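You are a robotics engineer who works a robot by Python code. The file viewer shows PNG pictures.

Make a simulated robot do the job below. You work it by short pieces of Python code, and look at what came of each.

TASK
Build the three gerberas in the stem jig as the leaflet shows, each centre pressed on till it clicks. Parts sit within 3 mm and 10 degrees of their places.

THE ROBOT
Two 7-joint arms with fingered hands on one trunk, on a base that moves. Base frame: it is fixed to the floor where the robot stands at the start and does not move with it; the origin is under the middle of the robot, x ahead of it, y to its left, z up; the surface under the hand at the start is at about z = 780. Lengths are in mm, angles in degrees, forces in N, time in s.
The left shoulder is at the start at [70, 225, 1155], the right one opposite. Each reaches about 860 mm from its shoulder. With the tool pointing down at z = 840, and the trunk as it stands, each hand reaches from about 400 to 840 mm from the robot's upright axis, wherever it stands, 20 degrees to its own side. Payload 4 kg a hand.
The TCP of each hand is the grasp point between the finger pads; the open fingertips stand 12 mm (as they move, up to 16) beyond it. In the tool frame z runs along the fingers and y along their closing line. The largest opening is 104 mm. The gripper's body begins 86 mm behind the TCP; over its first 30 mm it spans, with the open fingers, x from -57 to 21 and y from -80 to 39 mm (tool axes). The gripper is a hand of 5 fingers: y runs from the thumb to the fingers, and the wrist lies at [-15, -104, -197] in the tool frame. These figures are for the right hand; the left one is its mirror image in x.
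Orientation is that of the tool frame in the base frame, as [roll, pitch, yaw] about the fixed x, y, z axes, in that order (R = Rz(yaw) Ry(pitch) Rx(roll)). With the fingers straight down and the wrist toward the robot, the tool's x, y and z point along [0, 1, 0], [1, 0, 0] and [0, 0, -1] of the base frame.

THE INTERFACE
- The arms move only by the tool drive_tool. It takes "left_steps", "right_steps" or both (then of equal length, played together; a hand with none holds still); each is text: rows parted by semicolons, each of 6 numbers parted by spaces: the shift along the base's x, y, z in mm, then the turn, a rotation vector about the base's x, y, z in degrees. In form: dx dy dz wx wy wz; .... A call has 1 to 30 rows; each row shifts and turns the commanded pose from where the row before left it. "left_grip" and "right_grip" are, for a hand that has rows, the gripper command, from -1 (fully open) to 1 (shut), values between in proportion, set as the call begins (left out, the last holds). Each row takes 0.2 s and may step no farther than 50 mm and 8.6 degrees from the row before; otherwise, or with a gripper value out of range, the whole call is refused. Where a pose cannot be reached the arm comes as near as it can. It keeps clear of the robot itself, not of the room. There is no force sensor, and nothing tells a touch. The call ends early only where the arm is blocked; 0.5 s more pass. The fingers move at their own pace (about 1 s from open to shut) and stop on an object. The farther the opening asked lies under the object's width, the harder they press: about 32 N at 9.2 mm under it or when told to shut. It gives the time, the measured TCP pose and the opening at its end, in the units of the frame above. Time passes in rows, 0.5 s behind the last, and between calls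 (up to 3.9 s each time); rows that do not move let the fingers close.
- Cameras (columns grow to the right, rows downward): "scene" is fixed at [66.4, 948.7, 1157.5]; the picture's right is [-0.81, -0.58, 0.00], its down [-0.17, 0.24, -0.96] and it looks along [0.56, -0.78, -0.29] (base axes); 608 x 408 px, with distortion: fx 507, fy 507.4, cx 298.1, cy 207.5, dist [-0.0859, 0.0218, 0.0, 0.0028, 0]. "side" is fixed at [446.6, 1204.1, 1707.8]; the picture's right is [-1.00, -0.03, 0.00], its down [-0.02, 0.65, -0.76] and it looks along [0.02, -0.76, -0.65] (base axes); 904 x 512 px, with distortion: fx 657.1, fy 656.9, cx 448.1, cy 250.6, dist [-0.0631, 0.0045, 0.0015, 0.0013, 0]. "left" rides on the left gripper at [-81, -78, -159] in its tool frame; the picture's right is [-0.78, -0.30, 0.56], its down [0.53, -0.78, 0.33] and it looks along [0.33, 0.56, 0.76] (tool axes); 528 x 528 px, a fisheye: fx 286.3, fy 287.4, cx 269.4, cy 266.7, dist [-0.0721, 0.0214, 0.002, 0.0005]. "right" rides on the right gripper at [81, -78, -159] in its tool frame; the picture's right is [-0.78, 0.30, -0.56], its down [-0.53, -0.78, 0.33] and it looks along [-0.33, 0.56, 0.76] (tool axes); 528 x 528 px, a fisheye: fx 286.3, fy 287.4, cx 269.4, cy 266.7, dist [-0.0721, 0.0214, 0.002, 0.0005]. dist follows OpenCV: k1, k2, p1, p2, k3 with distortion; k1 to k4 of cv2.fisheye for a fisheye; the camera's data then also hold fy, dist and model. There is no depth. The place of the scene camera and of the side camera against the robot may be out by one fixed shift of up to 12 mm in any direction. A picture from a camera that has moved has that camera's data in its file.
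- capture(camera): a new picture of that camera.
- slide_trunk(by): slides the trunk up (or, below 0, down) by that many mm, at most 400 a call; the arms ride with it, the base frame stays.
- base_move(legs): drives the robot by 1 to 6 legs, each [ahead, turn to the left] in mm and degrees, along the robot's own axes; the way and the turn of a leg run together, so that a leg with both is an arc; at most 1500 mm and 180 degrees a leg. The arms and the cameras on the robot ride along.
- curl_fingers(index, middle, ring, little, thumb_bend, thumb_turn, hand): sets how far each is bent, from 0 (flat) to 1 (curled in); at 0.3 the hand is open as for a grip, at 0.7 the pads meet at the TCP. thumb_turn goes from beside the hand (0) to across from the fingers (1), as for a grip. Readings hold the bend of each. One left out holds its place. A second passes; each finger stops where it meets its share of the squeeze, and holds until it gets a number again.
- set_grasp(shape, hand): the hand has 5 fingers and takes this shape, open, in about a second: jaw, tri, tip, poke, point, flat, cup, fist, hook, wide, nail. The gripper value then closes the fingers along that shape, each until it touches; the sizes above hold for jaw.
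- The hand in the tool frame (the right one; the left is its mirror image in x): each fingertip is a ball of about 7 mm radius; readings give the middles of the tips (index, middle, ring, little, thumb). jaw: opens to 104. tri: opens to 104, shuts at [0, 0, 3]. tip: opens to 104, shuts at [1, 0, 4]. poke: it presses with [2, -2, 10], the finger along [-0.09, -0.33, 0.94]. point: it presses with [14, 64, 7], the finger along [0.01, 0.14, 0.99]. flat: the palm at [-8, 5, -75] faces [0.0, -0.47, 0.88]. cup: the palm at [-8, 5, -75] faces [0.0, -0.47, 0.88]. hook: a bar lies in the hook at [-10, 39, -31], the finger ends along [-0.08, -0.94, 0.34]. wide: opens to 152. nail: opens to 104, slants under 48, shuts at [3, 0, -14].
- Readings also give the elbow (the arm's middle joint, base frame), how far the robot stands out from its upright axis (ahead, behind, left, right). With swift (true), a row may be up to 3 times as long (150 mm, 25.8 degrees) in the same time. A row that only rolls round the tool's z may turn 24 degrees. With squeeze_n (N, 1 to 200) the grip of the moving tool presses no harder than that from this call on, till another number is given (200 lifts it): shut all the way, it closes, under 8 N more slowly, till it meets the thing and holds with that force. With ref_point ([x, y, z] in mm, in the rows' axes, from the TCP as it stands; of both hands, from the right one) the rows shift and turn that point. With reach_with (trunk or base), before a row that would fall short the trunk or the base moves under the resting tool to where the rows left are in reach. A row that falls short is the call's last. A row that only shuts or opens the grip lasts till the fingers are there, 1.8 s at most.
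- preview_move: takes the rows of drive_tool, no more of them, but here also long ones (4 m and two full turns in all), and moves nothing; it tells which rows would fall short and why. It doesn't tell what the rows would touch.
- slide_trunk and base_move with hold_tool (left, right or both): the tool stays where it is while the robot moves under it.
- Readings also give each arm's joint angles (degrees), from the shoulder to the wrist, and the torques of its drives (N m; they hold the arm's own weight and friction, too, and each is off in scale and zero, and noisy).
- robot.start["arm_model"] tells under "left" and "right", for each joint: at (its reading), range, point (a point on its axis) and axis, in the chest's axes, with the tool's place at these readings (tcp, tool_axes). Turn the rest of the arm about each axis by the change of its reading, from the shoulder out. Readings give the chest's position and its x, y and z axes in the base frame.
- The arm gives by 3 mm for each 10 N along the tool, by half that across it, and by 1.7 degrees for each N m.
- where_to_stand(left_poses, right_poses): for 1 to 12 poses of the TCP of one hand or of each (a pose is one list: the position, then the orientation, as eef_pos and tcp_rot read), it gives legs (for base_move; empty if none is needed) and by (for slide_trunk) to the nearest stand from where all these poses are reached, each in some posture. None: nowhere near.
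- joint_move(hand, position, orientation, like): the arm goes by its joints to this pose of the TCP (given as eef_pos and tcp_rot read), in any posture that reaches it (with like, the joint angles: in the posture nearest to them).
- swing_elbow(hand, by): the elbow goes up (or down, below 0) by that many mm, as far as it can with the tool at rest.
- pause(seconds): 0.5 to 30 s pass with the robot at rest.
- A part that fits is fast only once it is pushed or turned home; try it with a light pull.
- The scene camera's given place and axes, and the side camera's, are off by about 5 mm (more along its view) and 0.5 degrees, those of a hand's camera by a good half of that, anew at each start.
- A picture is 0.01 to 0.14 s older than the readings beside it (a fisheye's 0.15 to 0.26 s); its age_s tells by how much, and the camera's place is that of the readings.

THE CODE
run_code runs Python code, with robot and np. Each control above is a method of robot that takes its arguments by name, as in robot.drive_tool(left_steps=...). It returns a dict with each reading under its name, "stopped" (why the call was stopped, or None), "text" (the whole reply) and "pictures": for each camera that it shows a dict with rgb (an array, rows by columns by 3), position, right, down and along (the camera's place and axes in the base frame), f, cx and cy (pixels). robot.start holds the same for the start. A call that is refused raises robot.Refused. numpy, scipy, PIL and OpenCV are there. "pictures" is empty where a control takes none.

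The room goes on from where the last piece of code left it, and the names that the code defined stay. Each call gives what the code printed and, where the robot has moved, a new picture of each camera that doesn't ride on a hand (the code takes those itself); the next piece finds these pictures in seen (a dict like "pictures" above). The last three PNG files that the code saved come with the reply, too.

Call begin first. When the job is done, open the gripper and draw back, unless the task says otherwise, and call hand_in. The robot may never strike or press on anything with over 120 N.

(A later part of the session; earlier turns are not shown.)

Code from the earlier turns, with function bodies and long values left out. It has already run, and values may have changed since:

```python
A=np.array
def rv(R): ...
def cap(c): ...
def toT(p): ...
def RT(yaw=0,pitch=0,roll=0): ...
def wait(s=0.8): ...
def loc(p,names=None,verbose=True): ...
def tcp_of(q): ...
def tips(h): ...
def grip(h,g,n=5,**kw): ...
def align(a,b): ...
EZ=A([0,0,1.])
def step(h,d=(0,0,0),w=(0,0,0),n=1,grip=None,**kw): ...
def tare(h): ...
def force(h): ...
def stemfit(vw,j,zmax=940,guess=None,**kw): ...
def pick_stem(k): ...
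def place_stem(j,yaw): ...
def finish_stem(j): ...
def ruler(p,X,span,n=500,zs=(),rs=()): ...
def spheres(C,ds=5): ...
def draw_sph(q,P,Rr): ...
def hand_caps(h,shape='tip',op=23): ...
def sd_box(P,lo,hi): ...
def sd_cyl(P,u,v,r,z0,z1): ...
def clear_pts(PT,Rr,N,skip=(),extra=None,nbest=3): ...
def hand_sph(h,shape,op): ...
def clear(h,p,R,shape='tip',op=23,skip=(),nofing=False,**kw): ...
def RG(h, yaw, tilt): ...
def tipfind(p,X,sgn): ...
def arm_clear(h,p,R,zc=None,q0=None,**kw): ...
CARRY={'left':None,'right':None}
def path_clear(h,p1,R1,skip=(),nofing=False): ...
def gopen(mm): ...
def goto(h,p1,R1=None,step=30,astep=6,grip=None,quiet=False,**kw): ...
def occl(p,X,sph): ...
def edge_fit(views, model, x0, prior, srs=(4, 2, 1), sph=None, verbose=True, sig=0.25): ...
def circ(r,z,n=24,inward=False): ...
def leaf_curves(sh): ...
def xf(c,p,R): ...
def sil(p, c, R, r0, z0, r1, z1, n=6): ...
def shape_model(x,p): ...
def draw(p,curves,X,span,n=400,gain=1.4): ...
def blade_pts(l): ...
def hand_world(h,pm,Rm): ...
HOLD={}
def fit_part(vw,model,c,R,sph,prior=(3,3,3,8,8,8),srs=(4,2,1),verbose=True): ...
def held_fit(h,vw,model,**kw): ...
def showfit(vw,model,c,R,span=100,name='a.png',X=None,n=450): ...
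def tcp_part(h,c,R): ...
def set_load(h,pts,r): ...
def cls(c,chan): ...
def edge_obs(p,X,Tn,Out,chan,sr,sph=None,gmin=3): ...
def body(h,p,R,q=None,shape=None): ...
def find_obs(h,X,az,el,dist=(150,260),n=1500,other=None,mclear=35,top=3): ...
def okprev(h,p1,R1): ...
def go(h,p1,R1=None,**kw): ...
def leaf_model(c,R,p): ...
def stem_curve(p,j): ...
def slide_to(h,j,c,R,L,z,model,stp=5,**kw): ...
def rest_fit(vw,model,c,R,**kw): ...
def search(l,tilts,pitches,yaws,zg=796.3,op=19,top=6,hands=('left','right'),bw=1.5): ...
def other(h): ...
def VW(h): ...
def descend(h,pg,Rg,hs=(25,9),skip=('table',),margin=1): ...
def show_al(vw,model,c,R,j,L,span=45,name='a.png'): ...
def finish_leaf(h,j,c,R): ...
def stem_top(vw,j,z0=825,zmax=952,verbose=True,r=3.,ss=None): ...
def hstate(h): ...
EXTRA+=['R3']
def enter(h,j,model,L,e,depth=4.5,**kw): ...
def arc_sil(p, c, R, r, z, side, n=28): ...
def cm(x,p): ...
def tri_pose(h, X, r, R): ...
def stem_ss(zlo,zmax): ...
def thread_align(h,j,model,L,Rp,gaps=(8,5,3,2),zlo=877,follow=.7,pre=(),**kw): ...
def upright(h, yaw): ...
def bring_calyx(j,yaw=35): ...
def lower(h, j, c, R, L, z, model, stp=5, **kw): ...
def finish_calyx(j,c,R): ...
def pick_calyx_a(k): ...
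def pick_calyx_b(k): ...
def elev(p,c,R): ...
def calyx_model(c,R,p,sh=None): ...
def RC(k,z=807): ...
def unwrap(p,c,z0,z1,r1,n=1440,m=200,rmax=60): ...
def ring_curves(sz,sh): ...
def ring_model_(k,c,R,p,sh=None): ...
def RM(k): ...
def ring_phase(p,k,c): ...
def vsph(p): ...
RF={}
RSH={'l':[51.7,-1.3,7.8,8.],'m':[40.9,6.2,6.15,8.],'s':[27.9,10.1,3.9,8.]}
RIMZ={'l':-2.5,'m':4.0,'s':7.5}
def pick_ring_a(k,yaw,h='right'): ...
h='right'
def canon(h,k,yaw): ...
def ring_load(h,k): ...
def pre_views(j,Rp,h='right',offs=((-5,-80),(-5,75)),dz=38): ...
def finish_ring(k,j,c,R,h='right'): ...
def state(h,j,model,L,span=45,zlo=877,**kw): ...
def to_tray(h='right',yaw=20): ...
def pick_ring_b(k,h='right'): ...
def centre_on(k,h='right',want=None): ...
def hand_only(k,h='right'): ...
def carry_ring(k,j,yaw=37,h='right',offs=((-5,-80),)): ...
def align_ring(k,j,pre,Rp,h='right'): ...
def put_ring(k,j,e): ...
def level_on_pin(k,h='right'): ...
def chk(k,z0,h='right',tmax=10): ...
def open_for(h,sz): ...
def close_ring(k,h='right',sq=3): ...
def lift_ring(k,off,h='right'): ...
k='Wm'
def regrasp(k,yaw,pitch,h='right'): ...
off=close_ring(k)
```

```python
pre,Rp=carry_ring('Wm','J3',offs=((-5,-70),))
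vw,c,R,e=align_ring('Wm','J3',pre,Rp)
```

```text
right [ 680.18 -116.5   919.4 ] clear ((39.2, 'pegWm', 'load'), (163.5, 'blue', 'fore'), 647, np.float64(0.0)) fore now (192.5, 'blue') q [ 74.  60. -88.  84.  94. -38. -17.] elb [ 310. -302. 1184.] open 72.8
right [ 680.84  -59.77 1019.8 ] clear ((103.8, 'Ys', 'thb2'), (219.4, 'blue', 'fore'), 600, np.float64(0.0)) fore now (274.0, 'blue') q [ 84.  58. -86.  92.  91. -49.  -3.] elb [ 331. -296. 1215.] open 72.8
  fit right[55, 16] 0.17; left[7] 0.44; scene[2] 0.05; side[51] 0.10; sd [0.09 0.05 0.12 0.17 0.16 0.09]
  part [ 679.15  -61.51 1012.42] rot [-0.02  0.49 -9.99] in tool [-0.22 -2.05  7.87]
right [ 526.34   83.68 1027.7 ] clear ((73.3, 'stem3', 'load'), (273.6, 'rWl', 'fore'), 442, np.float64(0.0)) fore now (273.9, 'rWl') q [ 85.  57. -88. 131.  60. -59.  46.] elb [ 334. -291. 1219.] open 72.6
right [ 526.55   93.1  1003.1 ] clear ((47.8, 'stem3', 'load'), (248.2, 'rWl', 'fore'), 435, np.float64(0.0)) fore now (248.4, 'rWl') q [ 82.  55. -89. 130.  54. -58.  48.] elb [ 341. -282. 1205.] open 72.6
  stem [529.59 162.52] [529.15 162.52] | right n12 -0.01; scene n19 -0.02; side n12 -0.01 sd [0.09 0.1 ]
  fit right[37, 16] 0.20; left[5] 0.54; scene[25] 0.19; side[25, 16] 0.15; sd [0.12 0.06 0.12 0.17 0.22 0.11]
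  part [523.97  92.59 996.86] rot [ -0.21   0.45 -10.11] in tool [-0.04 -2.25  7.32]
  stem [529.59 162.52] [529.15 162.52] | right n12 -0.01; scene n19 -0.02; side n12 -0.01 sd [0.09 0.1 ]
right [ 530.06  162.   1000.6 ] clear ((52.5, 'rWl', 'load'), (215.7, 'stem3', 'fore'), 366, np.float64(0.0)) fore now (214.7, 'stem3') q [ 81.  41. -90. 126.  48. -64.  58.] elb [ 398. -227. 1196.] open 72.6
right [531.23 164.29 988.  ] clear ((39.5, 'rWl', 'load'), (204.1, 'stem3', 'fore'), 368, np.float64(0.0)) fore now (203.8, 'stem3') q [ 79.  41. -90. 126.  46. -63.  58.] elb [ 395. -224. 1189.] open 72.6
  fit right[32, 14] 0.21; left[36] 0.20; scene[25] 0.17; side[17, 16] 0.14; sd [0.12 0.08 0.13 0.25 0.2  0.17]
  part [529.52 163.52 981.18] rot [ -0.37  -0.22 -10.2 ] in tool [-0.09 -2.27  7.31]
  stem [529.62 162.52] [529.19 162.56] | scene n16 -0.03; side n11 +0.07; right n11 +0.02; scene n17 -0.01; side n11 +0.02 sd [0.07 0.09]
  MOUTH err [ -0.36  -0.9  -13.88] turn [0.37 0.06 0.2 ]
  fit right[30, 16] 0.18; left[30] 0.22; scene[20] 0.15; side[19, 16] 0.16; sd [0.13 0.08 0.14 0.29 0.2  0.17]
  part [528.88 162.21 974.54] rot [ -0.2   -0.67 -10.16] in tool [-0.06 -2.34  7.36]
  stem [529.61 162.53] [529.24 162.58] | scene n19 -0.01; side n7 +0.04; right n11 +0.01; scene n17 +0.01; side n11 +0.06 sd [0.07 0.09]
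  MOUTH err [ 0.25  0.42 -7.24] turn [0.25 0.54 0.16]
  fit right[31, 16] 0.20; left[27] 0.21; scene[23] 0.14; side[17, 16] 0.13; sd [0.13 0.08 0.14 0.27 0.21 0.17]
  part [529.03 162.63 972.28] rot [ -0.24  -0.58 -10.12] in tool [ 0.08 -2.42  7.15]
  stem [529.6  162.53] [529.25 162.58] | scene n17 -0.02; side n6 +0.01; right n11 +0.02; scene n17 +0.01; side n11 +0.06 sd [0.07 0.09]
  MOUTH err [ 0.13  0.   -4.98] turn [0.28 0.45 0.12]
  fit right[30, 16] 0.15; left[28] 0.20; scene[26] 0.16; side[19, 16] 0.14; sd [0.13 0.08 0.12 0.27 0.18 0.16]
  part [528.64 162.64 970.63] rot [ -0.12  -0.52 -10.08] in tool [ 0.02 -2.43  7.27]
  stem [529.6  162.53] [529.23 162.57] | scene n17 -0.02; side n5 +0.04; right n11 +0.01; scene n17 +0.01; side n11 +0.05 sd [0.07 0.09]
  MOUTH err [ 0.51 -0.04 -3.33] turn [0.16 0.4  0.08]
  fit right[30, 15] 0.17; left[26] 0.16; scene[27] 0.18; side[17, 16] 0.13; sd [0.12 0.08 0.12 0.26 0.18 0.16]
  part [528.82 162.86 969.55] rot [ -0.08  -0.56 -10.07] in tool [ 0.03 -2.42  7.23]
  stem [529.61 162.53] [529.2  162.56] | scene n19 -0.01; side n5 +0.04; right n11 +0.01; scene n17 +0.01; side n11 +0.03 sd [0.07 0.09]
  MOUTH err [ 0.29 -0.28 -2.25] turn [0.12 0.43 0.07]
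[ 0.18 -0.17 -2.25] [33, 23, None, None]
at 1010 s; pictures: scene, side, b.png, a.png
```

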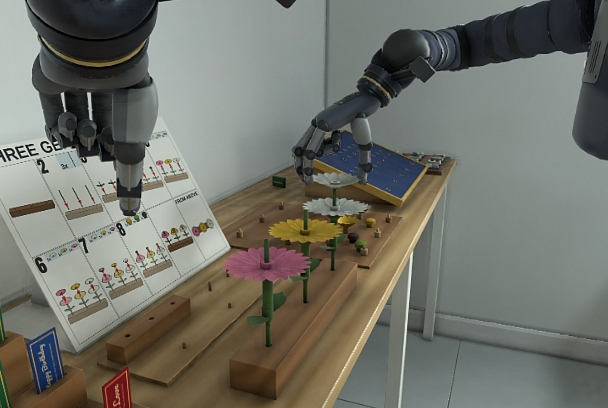

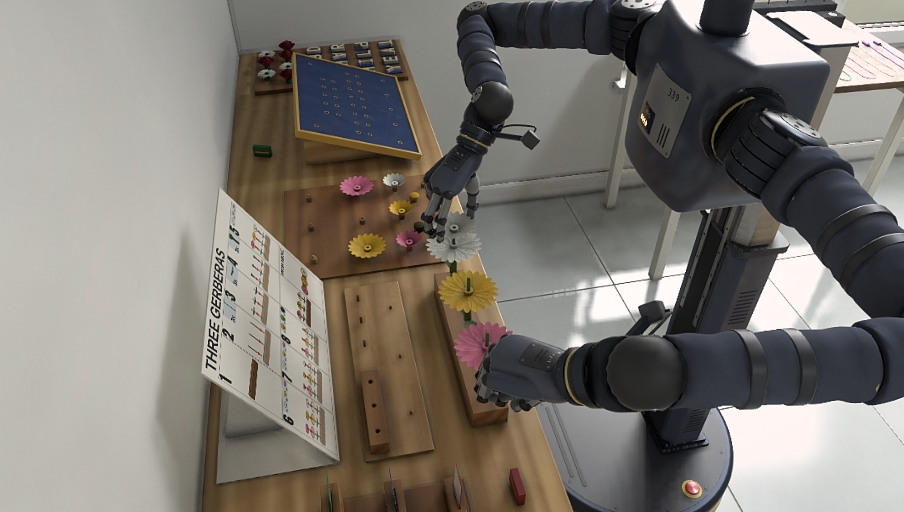

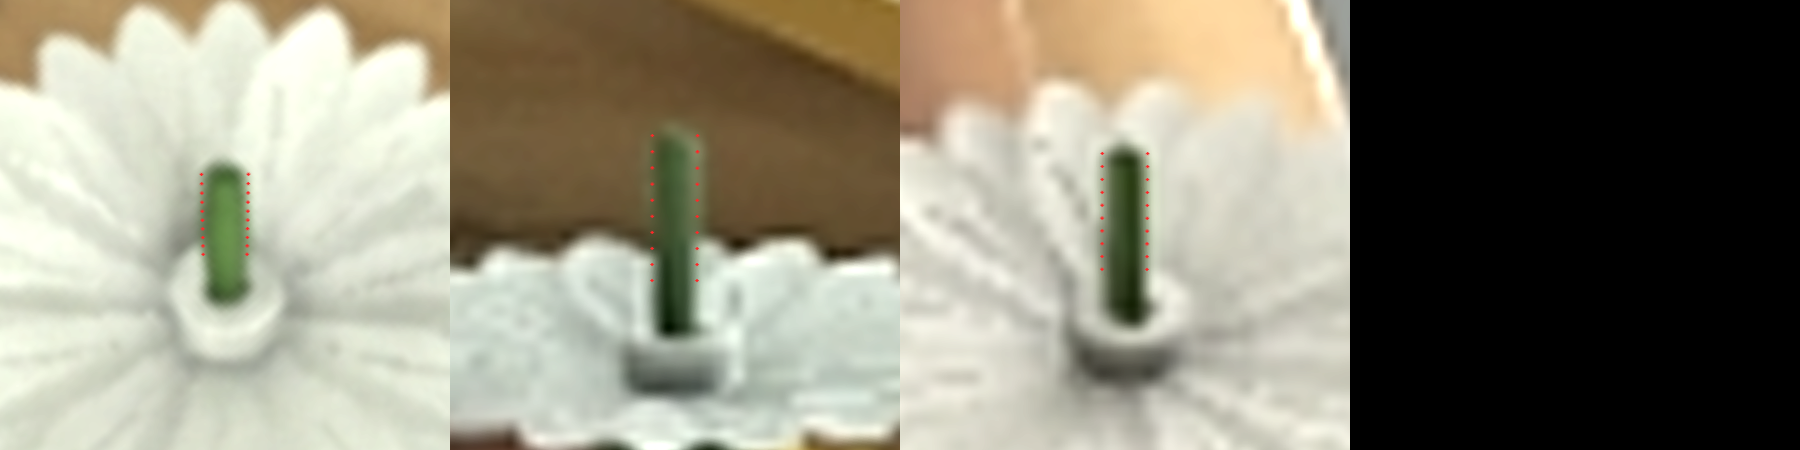

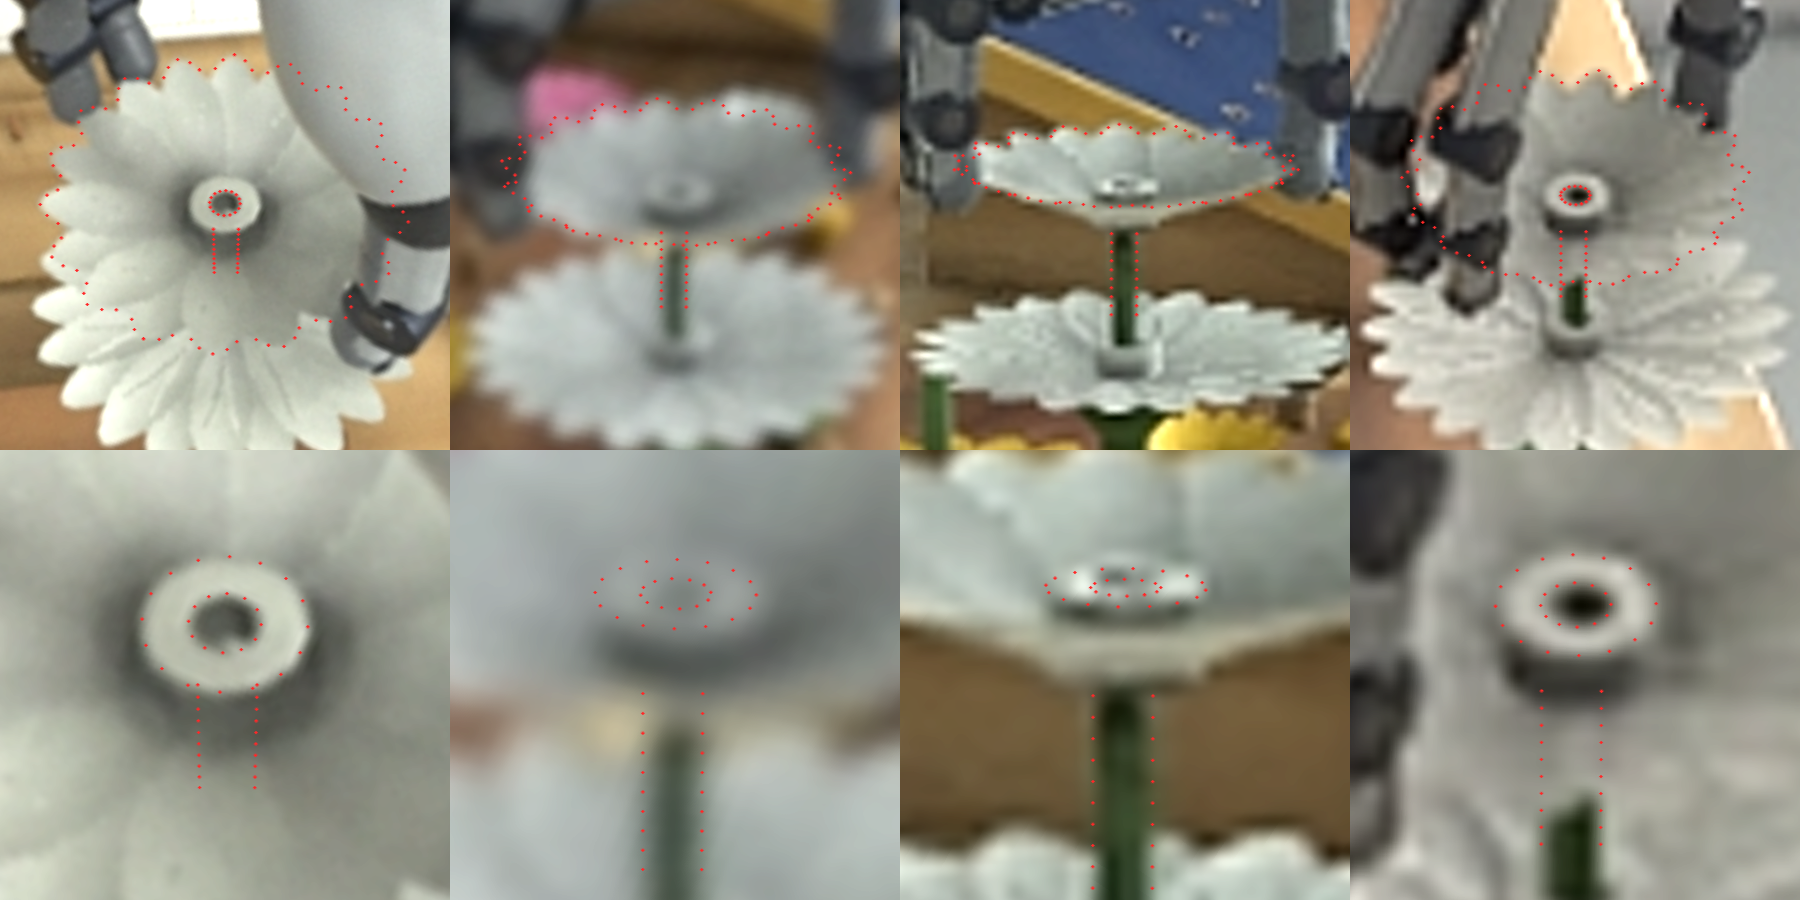

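```python
put_ring('Wm','J3',e)
```

```text
fit right[30, 16] 0.19; left[25] 0.17; scene[30] 0.25; side[19, 16] 0.13; sd [0.13 0.09 0.13 0.28 0.18 0.18]
  part [528.88 162.76 962.71] rot [  3.03   2.41 -10.49] in tool [ 0.67 -2.1   7.69]
  mouth [528.54 163.27 953.73] force [ 0.59  0.48 -0.65]
slip 0.84
clear ((36.2, 'rWl', np.str_('thb1')), (184.7, 'stem3', 'fore'), 371, np.float64(0.0))
  fit right[31, 16] 0.20; left[29] 0.17; scene[34] 0.16; side[15, 16] 0.13; sd [0.12 0.1  0.13 0.27 0.19 0.2 ]
  part [529.54 162.88 957.93] rot [ -0.58   0.53 -10.49] in tool [ 0.55 -2.04  7.65]
  mouth [529.45 162.8  948.93] force [0.2  0.21 0.44]
clear ((23.4, 'rWl', np.str_('thb1')), (173.9, 'stem3', 'fore'), 372, np.float64(0.0))
  fit right[28, 15] 0.16; left[32] 0.09; scene[37] 0.18; side[21, 16] 0.14; sd [0.11 0.09 0.11 0.2  0.19 0.17]
  part [529.64 162.05 945.3 ] rot [ 0.33  0.02 -9.89] in tool [ 0.3  -2.39  7.48]
  stem [529.68 162.41] [529.59 161.72] | right n5 +0.03; scene n14 -0.12; side n5 +0.23 sd [0.14 0.08]
  mouth [529.64 162.1  936.3 ] force [ 0.5  -0.58 -0.42]
clear ((17.8, 'rWl', np.str_('thb1')), (169.7, 'stem3', 'fore'), 373, np.float64(0.0))
  fit right[28, 16] 0.17; left[30] 0.13; scene[35] 0.18; side[22, 15] 0.16; sd [0.1  0.07 0.11 0.18 0.2  0.14]
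  part [528.84 163.3  940.94] rot [-0.73 -1.96 -9.84] in tool [ 0.67 -2.25  7.37]
  stem [529.49 162.63] [528.98 162.96] | right n8 +0.04; scene n14 -0.09; side n8 +0.17 sd [0.12 0.07]
  mouth [529.14 163.16 931.95] force [ 0.56  1.59 -0.84]
right open 88.8 bend [0.35, 0.35, 0.95, 0.96, 0.36, 0.98] tips [[8.5, 52.4, 4.1], [-8.3, 51.8, 3.7], [-24.8, -7.2, -55.5], [-37.5, -7.3, -62.8], [0.9, -52.6, 3.1]]
right [ 530.22  162.68 1030.2 ] clear ((25.6, 'rWl', 'thb2'), (210.4, 'stem3', 'fore'), 357, np.float64(0.0)) fore now (242.1, 'stem3') q [ 84.  39. -88. 128.  50. -69.  58.] elb [ 405. -219. 1212.] open 88.8
  fit right[41, 15] 0.12; left[40] 0.16; scene[43] 0.22; side[43, 15] 0.14; sd [0.08 0.09 0.11 0.17 0.2  0.14]
  rest [530.89 160.4  939.69] rot [ 0.55  0.45 -9.5 ]
  stem [529.84 162.15] [530.99 160.28] | right n8 +0.03; scene n9 -0.22; side n8 +0.17 sd [0.14 0.09]
at 1022 s; pictures: scene, side, a.png, b.png
```

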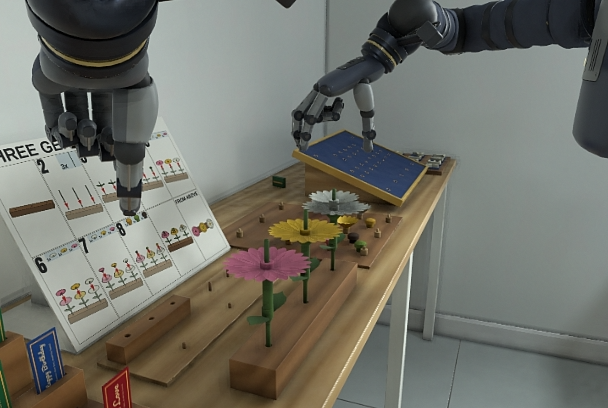

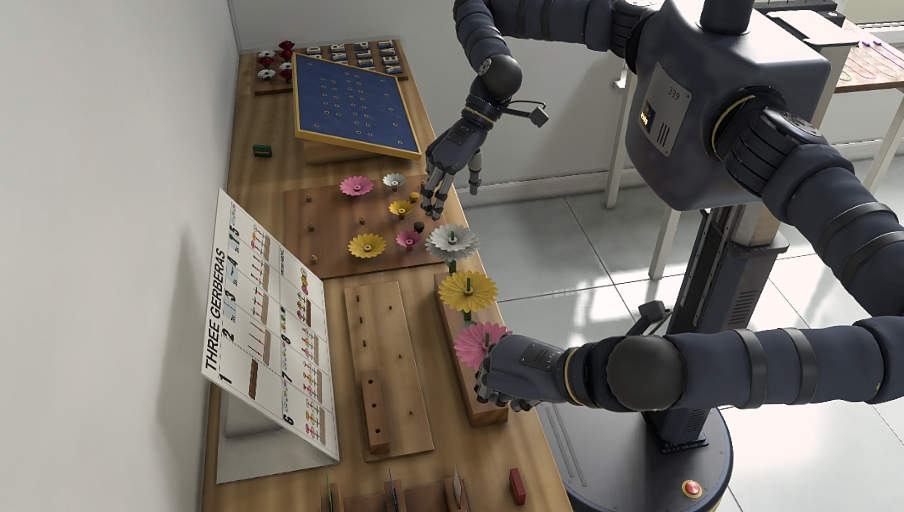

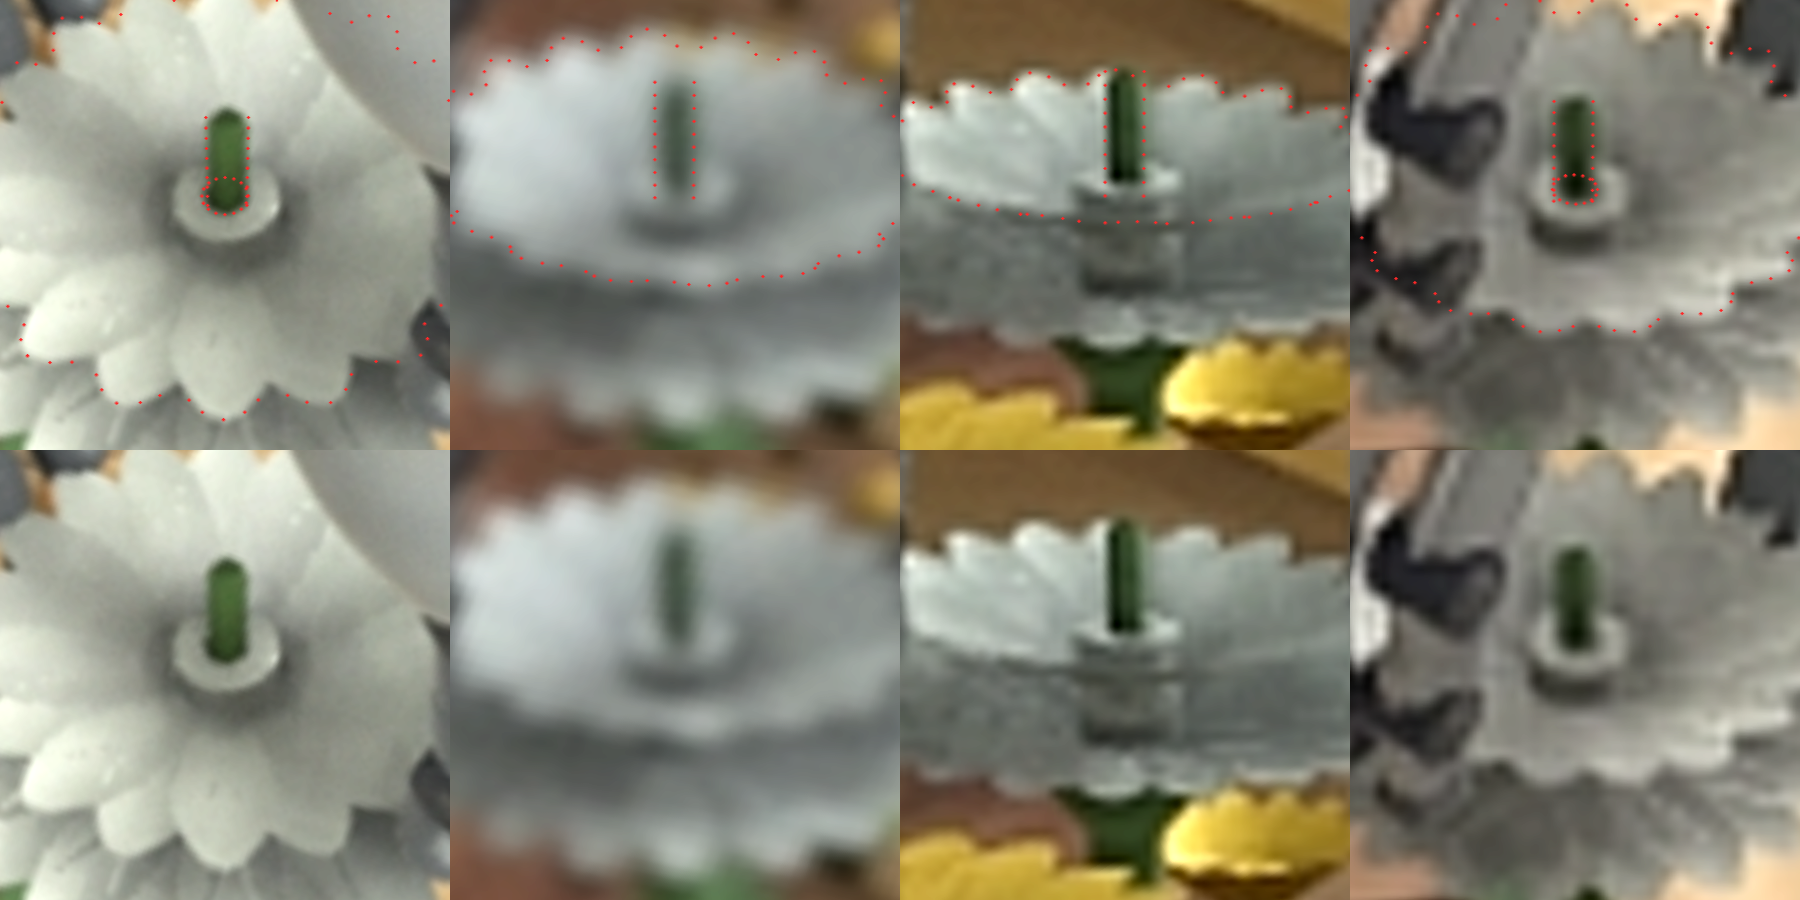

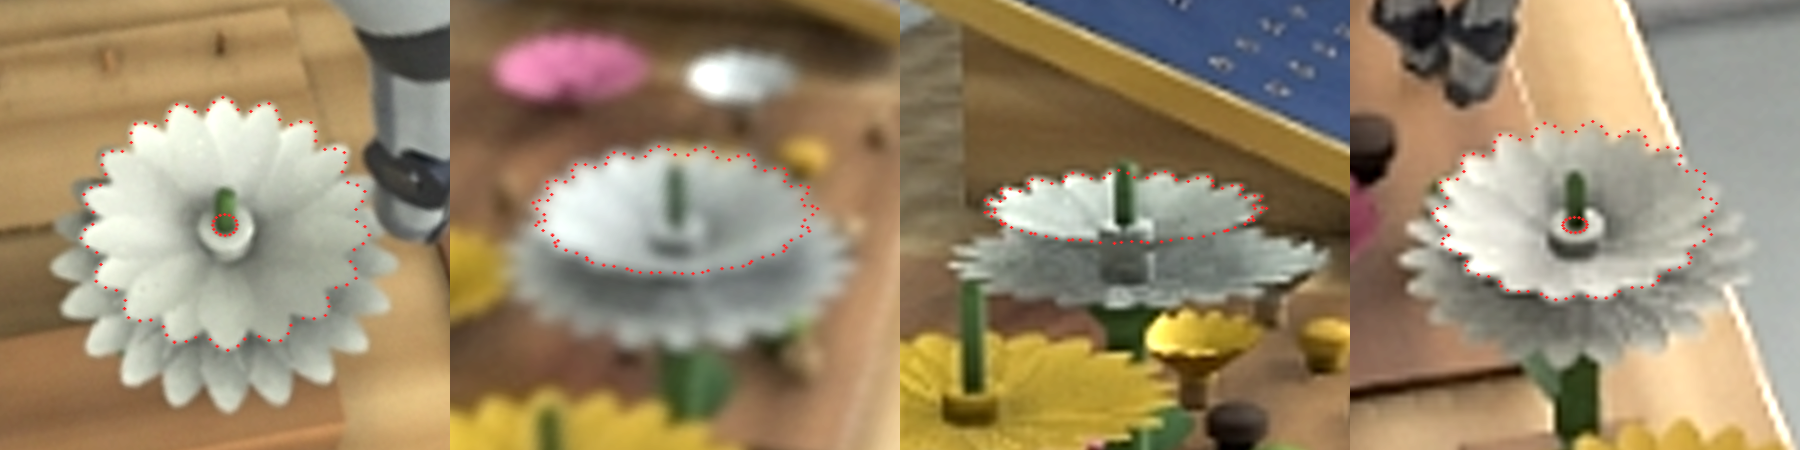

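```python
def pick_ring_a(k,yaw,pitch=-3,h='right'):
    CARRY[h]=None; c,R=RF[k]; Rg=RT(yaw,pitch); pg=tri_pose(h,c+[0,0,RIMZ[k[1]]],RSH[k[1]][0],Rg)
    go(h,pg+[0,0,110],Rg,step=25); open_for(h,k[1]); go(h,pg+[0,0,50],Rg,margin=4)
    descend(h,pg,Rg,hs=(20,),skip=('table',k))
    if k in EXTRA: EXTRA.remove(k)
    centre_on(k); print('ring in tool',HOLD[h][0],tips(h).tolist())
def centre_on(k,h='right'):
    c,R=RF[k]
    for it in range(3):
        wait(.6); q=loc(cap(h),verbose=False); pm,Rm=tcp_of(q)
        c2,R2=fit_part([q],RM(k),c,R,hand_world(h,pm,Rm),prior=(1,1,1,.1,.1,3),srs=(3,1.5,1),verbose=False)
        c2=(c2+c)/2 if q['n']>8 else c2
        e=tri_pose(h,c2+[0,0,RIMZ[k[1]]],RSH[k[1]][0],Rm)-pm+Rm@GOFF[k[1]]; print('  centre err',toT(e),q['n'])
        HOLD[h]=(Rm.T@(c2-pm),Rm.T@R2)
        if np.abs(e).max()<.6 or it==2: break
        step(h,e*.8,n=2)
GOFF={'m':A([0,.9,0]),'s':A([0,.9,0])}
to_tray(yaw=30); pick_ring_a('Ym',35); off=close_ring('Ym')
```

```text
right [ 529.85  164.11 1041.2 ] clear ((79.7, 'rWm', 'thb2'), (250.7, 'rWm', 'fore'), 356, np.float64(0.0)) fore now (250.7, 'rWm') q [ 85.  39. -87. 128.  52. -70.  57.] elb [ 406. -221. 1217.] open 88.8
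right [ 680.56  -61.35 1029.  ] clear ((80.1, 'rWm', 'thb2'), (252.5, 'rWm', 'fore'), 386, np.float64(0.0)) fore now (287.0, 'blue') q [ 85.  57. -85.  93.  84. -54.   7.] elb [ 333. -290. 1223.] open 88.8
right [678.88  -3.64 926.9 ] clear ((99.5, 'Ps', 'thb2'), (231.0, 'rWm', 'fore'), 544, np.float64(0.0)) fore now (229.0, 'rWm') q [ 75.  51. -90.  92.  73. -40.  10.] elb [ 353. -268. 1181.] open 88.8
right open 88.8 bend [0.35, 0.35, 0.95, 0.96, 0.36, 0.98] tips [[8.5, 52.4, 4.1], [-8.3, 51.8, 3.7], [-24.8, -7.2, -55.5], [-35.7, -8.1, -61.3], [0.9, -52.6, 3.1]]
right [679.82  -6.13 864.6 ] clear ((41.2, 'Ym', 'thb2'), (196.2, 'rWl', 'fore'), 546, np.float64(0.0)) fore now (195.3, 'rWl') q [ 69.  48. -91.  87.  71. -33.   9.] elb [ 356. -256. 1153.] open 88.8
right [679.47  -4.6  835.6 ] clear ((23.1, 'Ps', 'thb2'), (168.3, 'Ys', 'fore'), 554, np.float64(0.0)) fore now (168.2, 'Ys') q [ 66.  46. -92.  83.  70. -29.   8.] elb [ 357. -250. 1142.] open 88.8
  servo [ 0.19 -0.99  0.11] [-0.27 -0.03  0.02] 34
  servo [-0.23 -0.29 -1.07] [ 0.02 -0.44  0.02] 34
at grasp, off [-0.37 -0.39 -0.85] force [ 0.66  0.73 -1.26]
  centre err [1.09 0.93 0.55] 29
  centre err [ 0.23 -0.63 -0.29] 29
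ring in tool [-0.68 -1.39  9.67] [[8.5, 52.4, 4.1], [-8.3, 51.8, 3.7], [-24.8, -7.2, -55.5], [-35.7, -8.1, -61.3], [0.9, -52.6, 3.1]]
right open 73.6 bend [0.42, 0.41, 0.98, 0.99, 0.42, 0.99] tips [[9.2, 44.5, 3.9], [-8.8, 43.9, 4.8], [-24.9, -6.4, -59.5], [-36.4, -7.1, -66.1], [0.9, -45.1, 3.2]]
  fit right[55, 16] 0.17; left[14] 0.08; scene[17] 0.77; side[32, 16] 0.10; sd [0.11 0.05 0.14 0.21 0.16 0.09]
  part [679.62  -5.52 807.15] rot [-0.96  0.33 -9.73] in tool [-0.79 -1.97  9.08]
off pin [-0.21 -0.63] tilt 1.0176151545380638 axis [0.85 3.58]
at 1039 s; pictures: scene, side, a.png
```

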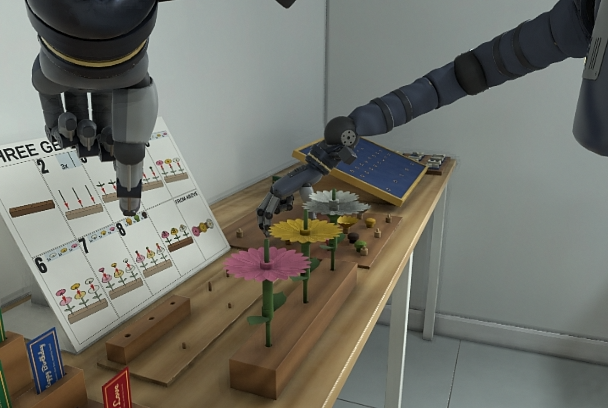

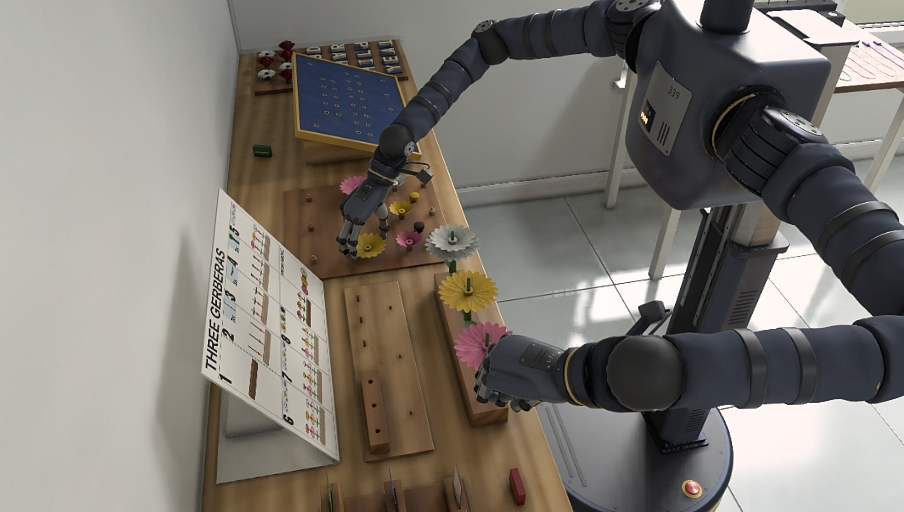

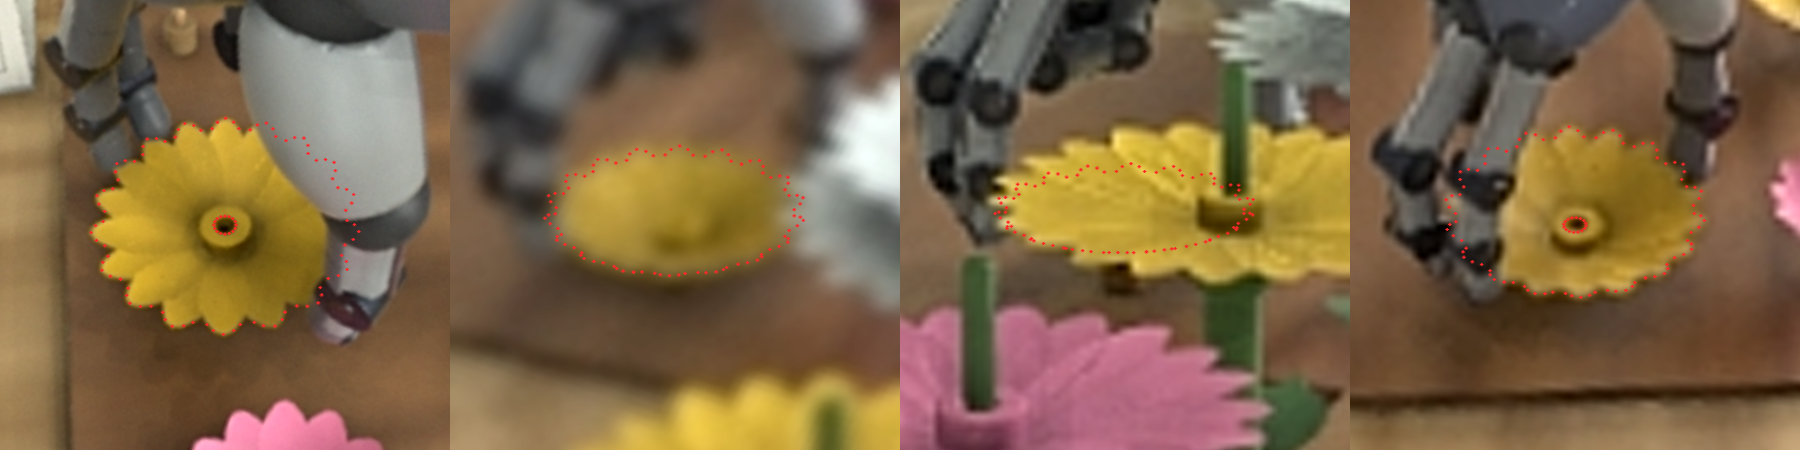

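```python
lift_ring('Ym',off)
```

```text
fit right[54, 16] 0.14; left[13] 0.12; scene[23] 0.62; side[36, 16] 0.08; sd [0.11 0.05 0.14 0.2  0.14 0.09]
  part [679.95  -5.19 811.09] rot [-1.1   0.52 -9.8 ] in tool [-0.75 -2.27  8.82]
   axis in tool (deg) [0.8 3.8]
  fit right[55, 16] 0.14; left[12] 0.13; scene[19] 0.70; side[30, 16] 0.10; sd [0.11 0.05 0.13 0.21 0.15 0.08]
  part [679.4   -5.7  817.83] rot [-1.41  0.65 -9.8 ] in tool [-0.78 -2.29  8.74]
   axis in tool (deg) [1.  4.1]
  fit right[55, 16] 0.14; left[12] 0.20; scene[19] 0.56; side[35, 16] 0.09; sd [0.11 0.05 0.13 0.2  0.14 0.08]
  part [679.35  -5.65 817.79] rot [-1.26  0.64 -9.76] in tool [-0.75 -2.3   8.72]
   axis in tool (deg) [0.9 4. ]
  fit right[56, 16] 0.13; left[20] 0.18; scene[15] 0.09; side[39, 16] 0.14; sd [0.1  0.05 0.12 0.18 0.15 0.08]
  part [679.96  -5.68 842.89] rot [-1.38  0.62 -9.76] in tool [-0.86 -2.22  8.79]
   axis in tool (deg) [1.  4.1]
[[9.2, 43.0, 4.6], [-8.8, 43.9, 4.8], [-24.9, -6.4, -59.5], [-36.4, -7.1, -66.1], [-0.4, -45.9, 3.8]]
at 1047 s; pictures: scene, side, a.png
```

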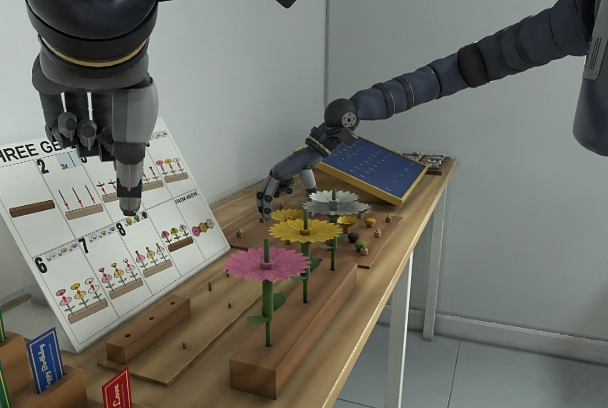

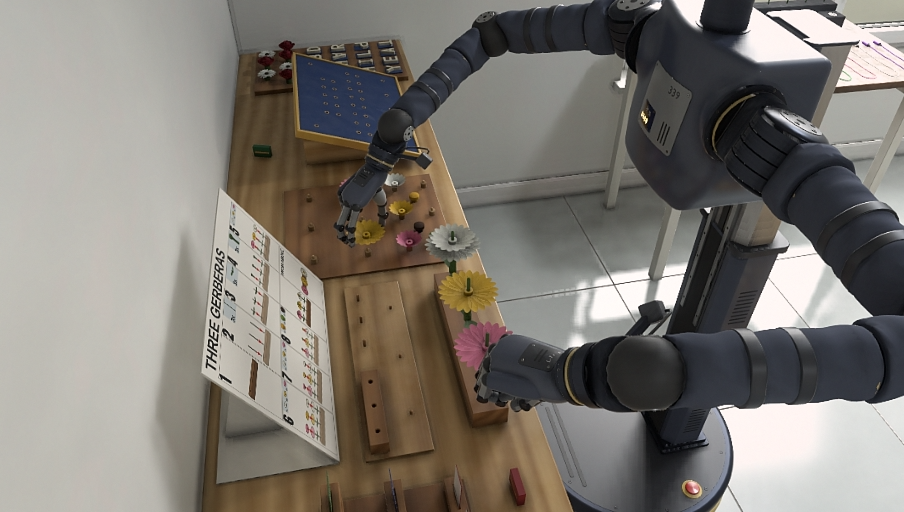

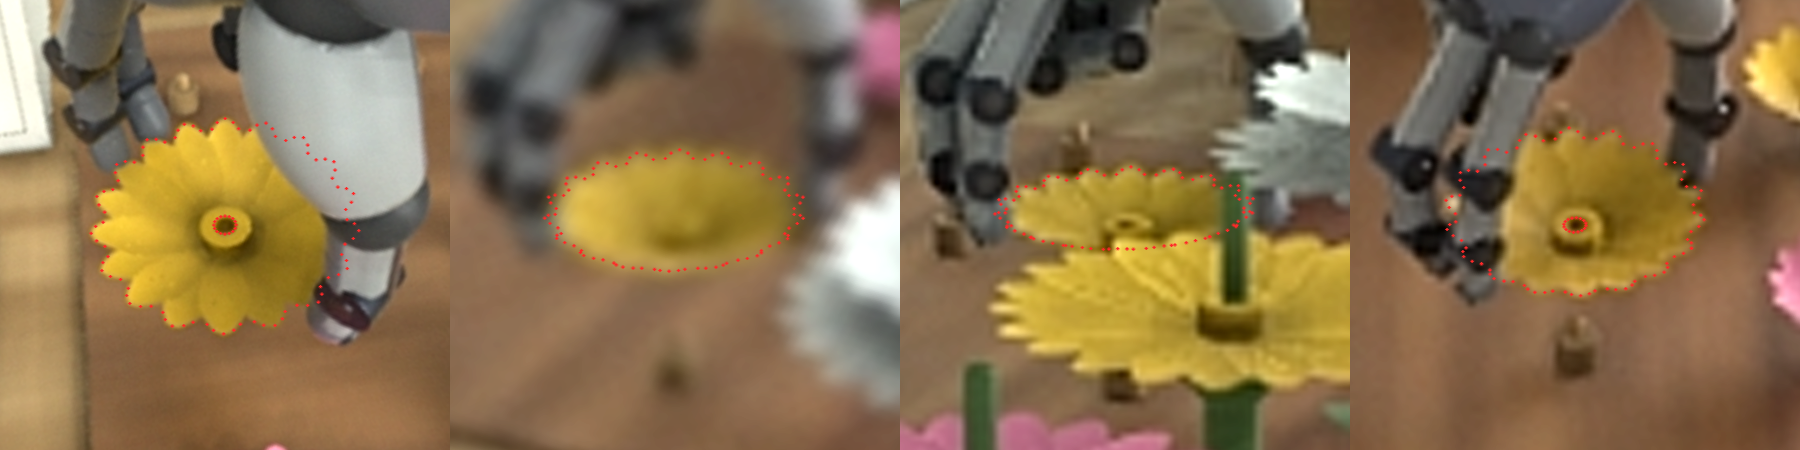

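```python
pre,Rp=carry_ring('Ym','J2',offs=((-5,-68),))
vw,c,R,e=align_ring('Ym','J2',pre,Rp)
```

```text
right [681.95  -2.42 920.3 ] clear ((38.1, 'pegYm', 'load'), (206.2, 'rWl', 'fore'), 535, np.float64(0.0)) fore now (227.8, 'rWm') q [ 74.  50. -89.  91.  74. -39.   9.] elb [ 358. -268. 1177.] open 73.6
right [ 680.05   -4.74 1020.8 ] clear ((106.0, 'Ps', 'thb2'), (246.2, 'blue', 'fore'), 536, np.float64(0.0)) fore now (281.1, 'blue') q [ 84.  53. -86.  96.  81. -48.   9.] elb [ 349. -277. 1215.] open 73.6
  fit right[57, 16] 0.15; left[8] 0.54; scene[16] 0.14; side[47] 0.16; sd [0.09 0.05 0.1  0.15 0.14 0.09]
  part [ 679.41   -6.58 1012.21] rot [ 0.18 -0.13 -9.85] in tool [-0.96 -2.16  9.14]
right [ 524.45  207.7  1029.7 ] clear ((53.7, 'stem3', 'load'), (232.5, 'stem3', 'fore'), 318, np.float64(0.0)) fore now (235.3, 'stem3') q [ 84.  32. -88. 124.  50. -70.  63.] elb [ 430. -185. 1207.] open 73.6
right [ 524.71  221.12 1004.4 ] clear ((41.2, 'stem3', 'load'), (210.6, 'stem3', 'fore'), 309, np.float64(0.0)) fore now (211.3, 'stem3') q [ 81.  30. -89. 122.  46. -70.  64.] elb [ 434. -170. 1194.] open 73.6
  stem [529.58 287.48] [529.77 286.71] | right n8 +0.02; scene n17 -0.04; side n8 +0.10 sd [0.09 0.1 ]
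  fit right[41, 16] 0.21; left[11] 0.21; scene[14] 0.52; side[28, 16] 0.12; sd [0.11 0.07 0.12 0.21 0.21 0.12]
  part [524.1  219.14 997.01] rot [ 0.06  1.4  -9.95] in tool [-0.74 -2.58  8.7 ]
  stem [529.58 287.48] [529.77 286.71] | right n8 +0.02; scene n17 -0.04; side n8 +0.10 sd [0.09 0.1 ]
right [ 530.74  288.59 1002.7 ] clear ((43.3, 'rWm', 'load'), (200.9, 'stem3', 'fore'), 243, np.float64(0.0)) fore now (201.7, 'stem3') q [ 81.  17. -90. 114.  43. -73.  68.] elb [ 458.  -99. 1188.] open 73.5
right [530.76 286.53 988.9 ] clear ((39.5, 'rYl', 'load'), (189.7, 'stem3', 'fore'), 245, np.float64(0.0)) fore now (189.8, 'stem3') q [ 79.  17. -91. 114.  41. -72.  68.] elb [ 455. -103. 1178.] open 73.5
  fit right[32, 16] 0.18; left[6] 0.35; scene[24] 0.13; side[25, 16] 0.17; sd [0.11 0.08 0.11 0.21 0.23 0.15]
  part [530.35 285.78 979.86] rot [ -1.1   -0.25 -10.36] in tool [-0.85 -2.38  8.62]
  stem [529.6  287.49] [529.77 286.74] | scene n17 -0.04; side n3 +0.24; right n7 +0.05; scene n17 -0.03; side n8 +0.09 sd [0.08 0.1 ]
  MOUTH err [ -0.61   1.14 -12.56] turn [1.34 0.2  0.36]
  fit right[39, 16] 0.16; left[14] 0.44; scene[25] 0.26; side[23, 16] 0.16; sd [0.1  0.06 0.12 0.23 0.17 0.12]
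  part [529.39 286.79 975.63] rot [ -1.08  -0.52 -10.34] in tool [-0.84 -2.33  8.68]
  stem [529.6  287.48] [529.79 286.75] | scene n17 -0.02; right n7 +0.03; scene n17 -0.01; side n8 +0.11 sd [0.08 0.1 ]
  MOUTH err [ 0.33  0.12 -8.34] turn [1.33 0.48 0.34]
  fit right[38, 16] 0.18; left[16] 0.47; scene[23] 0.14; side[24, 16] 0.13; sd [0.11 0.08 0.11 0.2  0.2  0.15]
  part [529.69 287.4  972.24] rot [ -0.43  -0.71 -10.33] in tool [-0.62 -2.47  8.44]
  stem [529.6  287.48] [529.79 286.74] | scene n17 -0.02; right n7 +0.03; scene n17 -0.01; side n8 +0.11 sd [0.08 0.1 ]
  MOUTH err [-0.   -0.58 -4.94] turn [0.71 0.73 0.33]
  fit right[38, 16] 0.15; left[18] 0.65; scene[24] 0.16; side[24, 16] 0.14; sd [0.1  0.07 0.1  0.19 0.18 0.13]
  part [530.26 286.8  971.21] rot [ -0.35  -0.65 -10.28] in tool [-0.66 -2.45  8.42]
  stem [529.61 287.48] [529.79 286.74] | scene n17 -0.02; right n7 +0.03; scene n17 -0.01; side n8 +0.11 sd [0.08 0.1 ]
  MOUTH err [-0.57  0.01 -3.91] turn [0.62 0.67 0.28]
  fit right[32, 16] 0.19; left[20] 0.53; scene[23] 0.30; side[26, 16] 0.17; sd [0.12 0.08 0.12 0.25 0.21 0.16]
  part [529.44 286.35 969.86] rot [ -0.38  -0.69 -10.16] in tool [-0.72 -2.48  8.46]
  stem [529.6  287.48] [529.81 286.76] | scene n17 -0.03; right n7 +0.04; scene n17 -0.00; side n8 +0.12 sd [0.08 0.1 ]
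  MOUTH err [ 0.27  0.47 -2.56] turn [0.65 0.71 0.16]
[ 0.16  0.28 -2.56] [20, 23, None, None]
at 1066 s; pictures: scene, side, b.png, a.png
```

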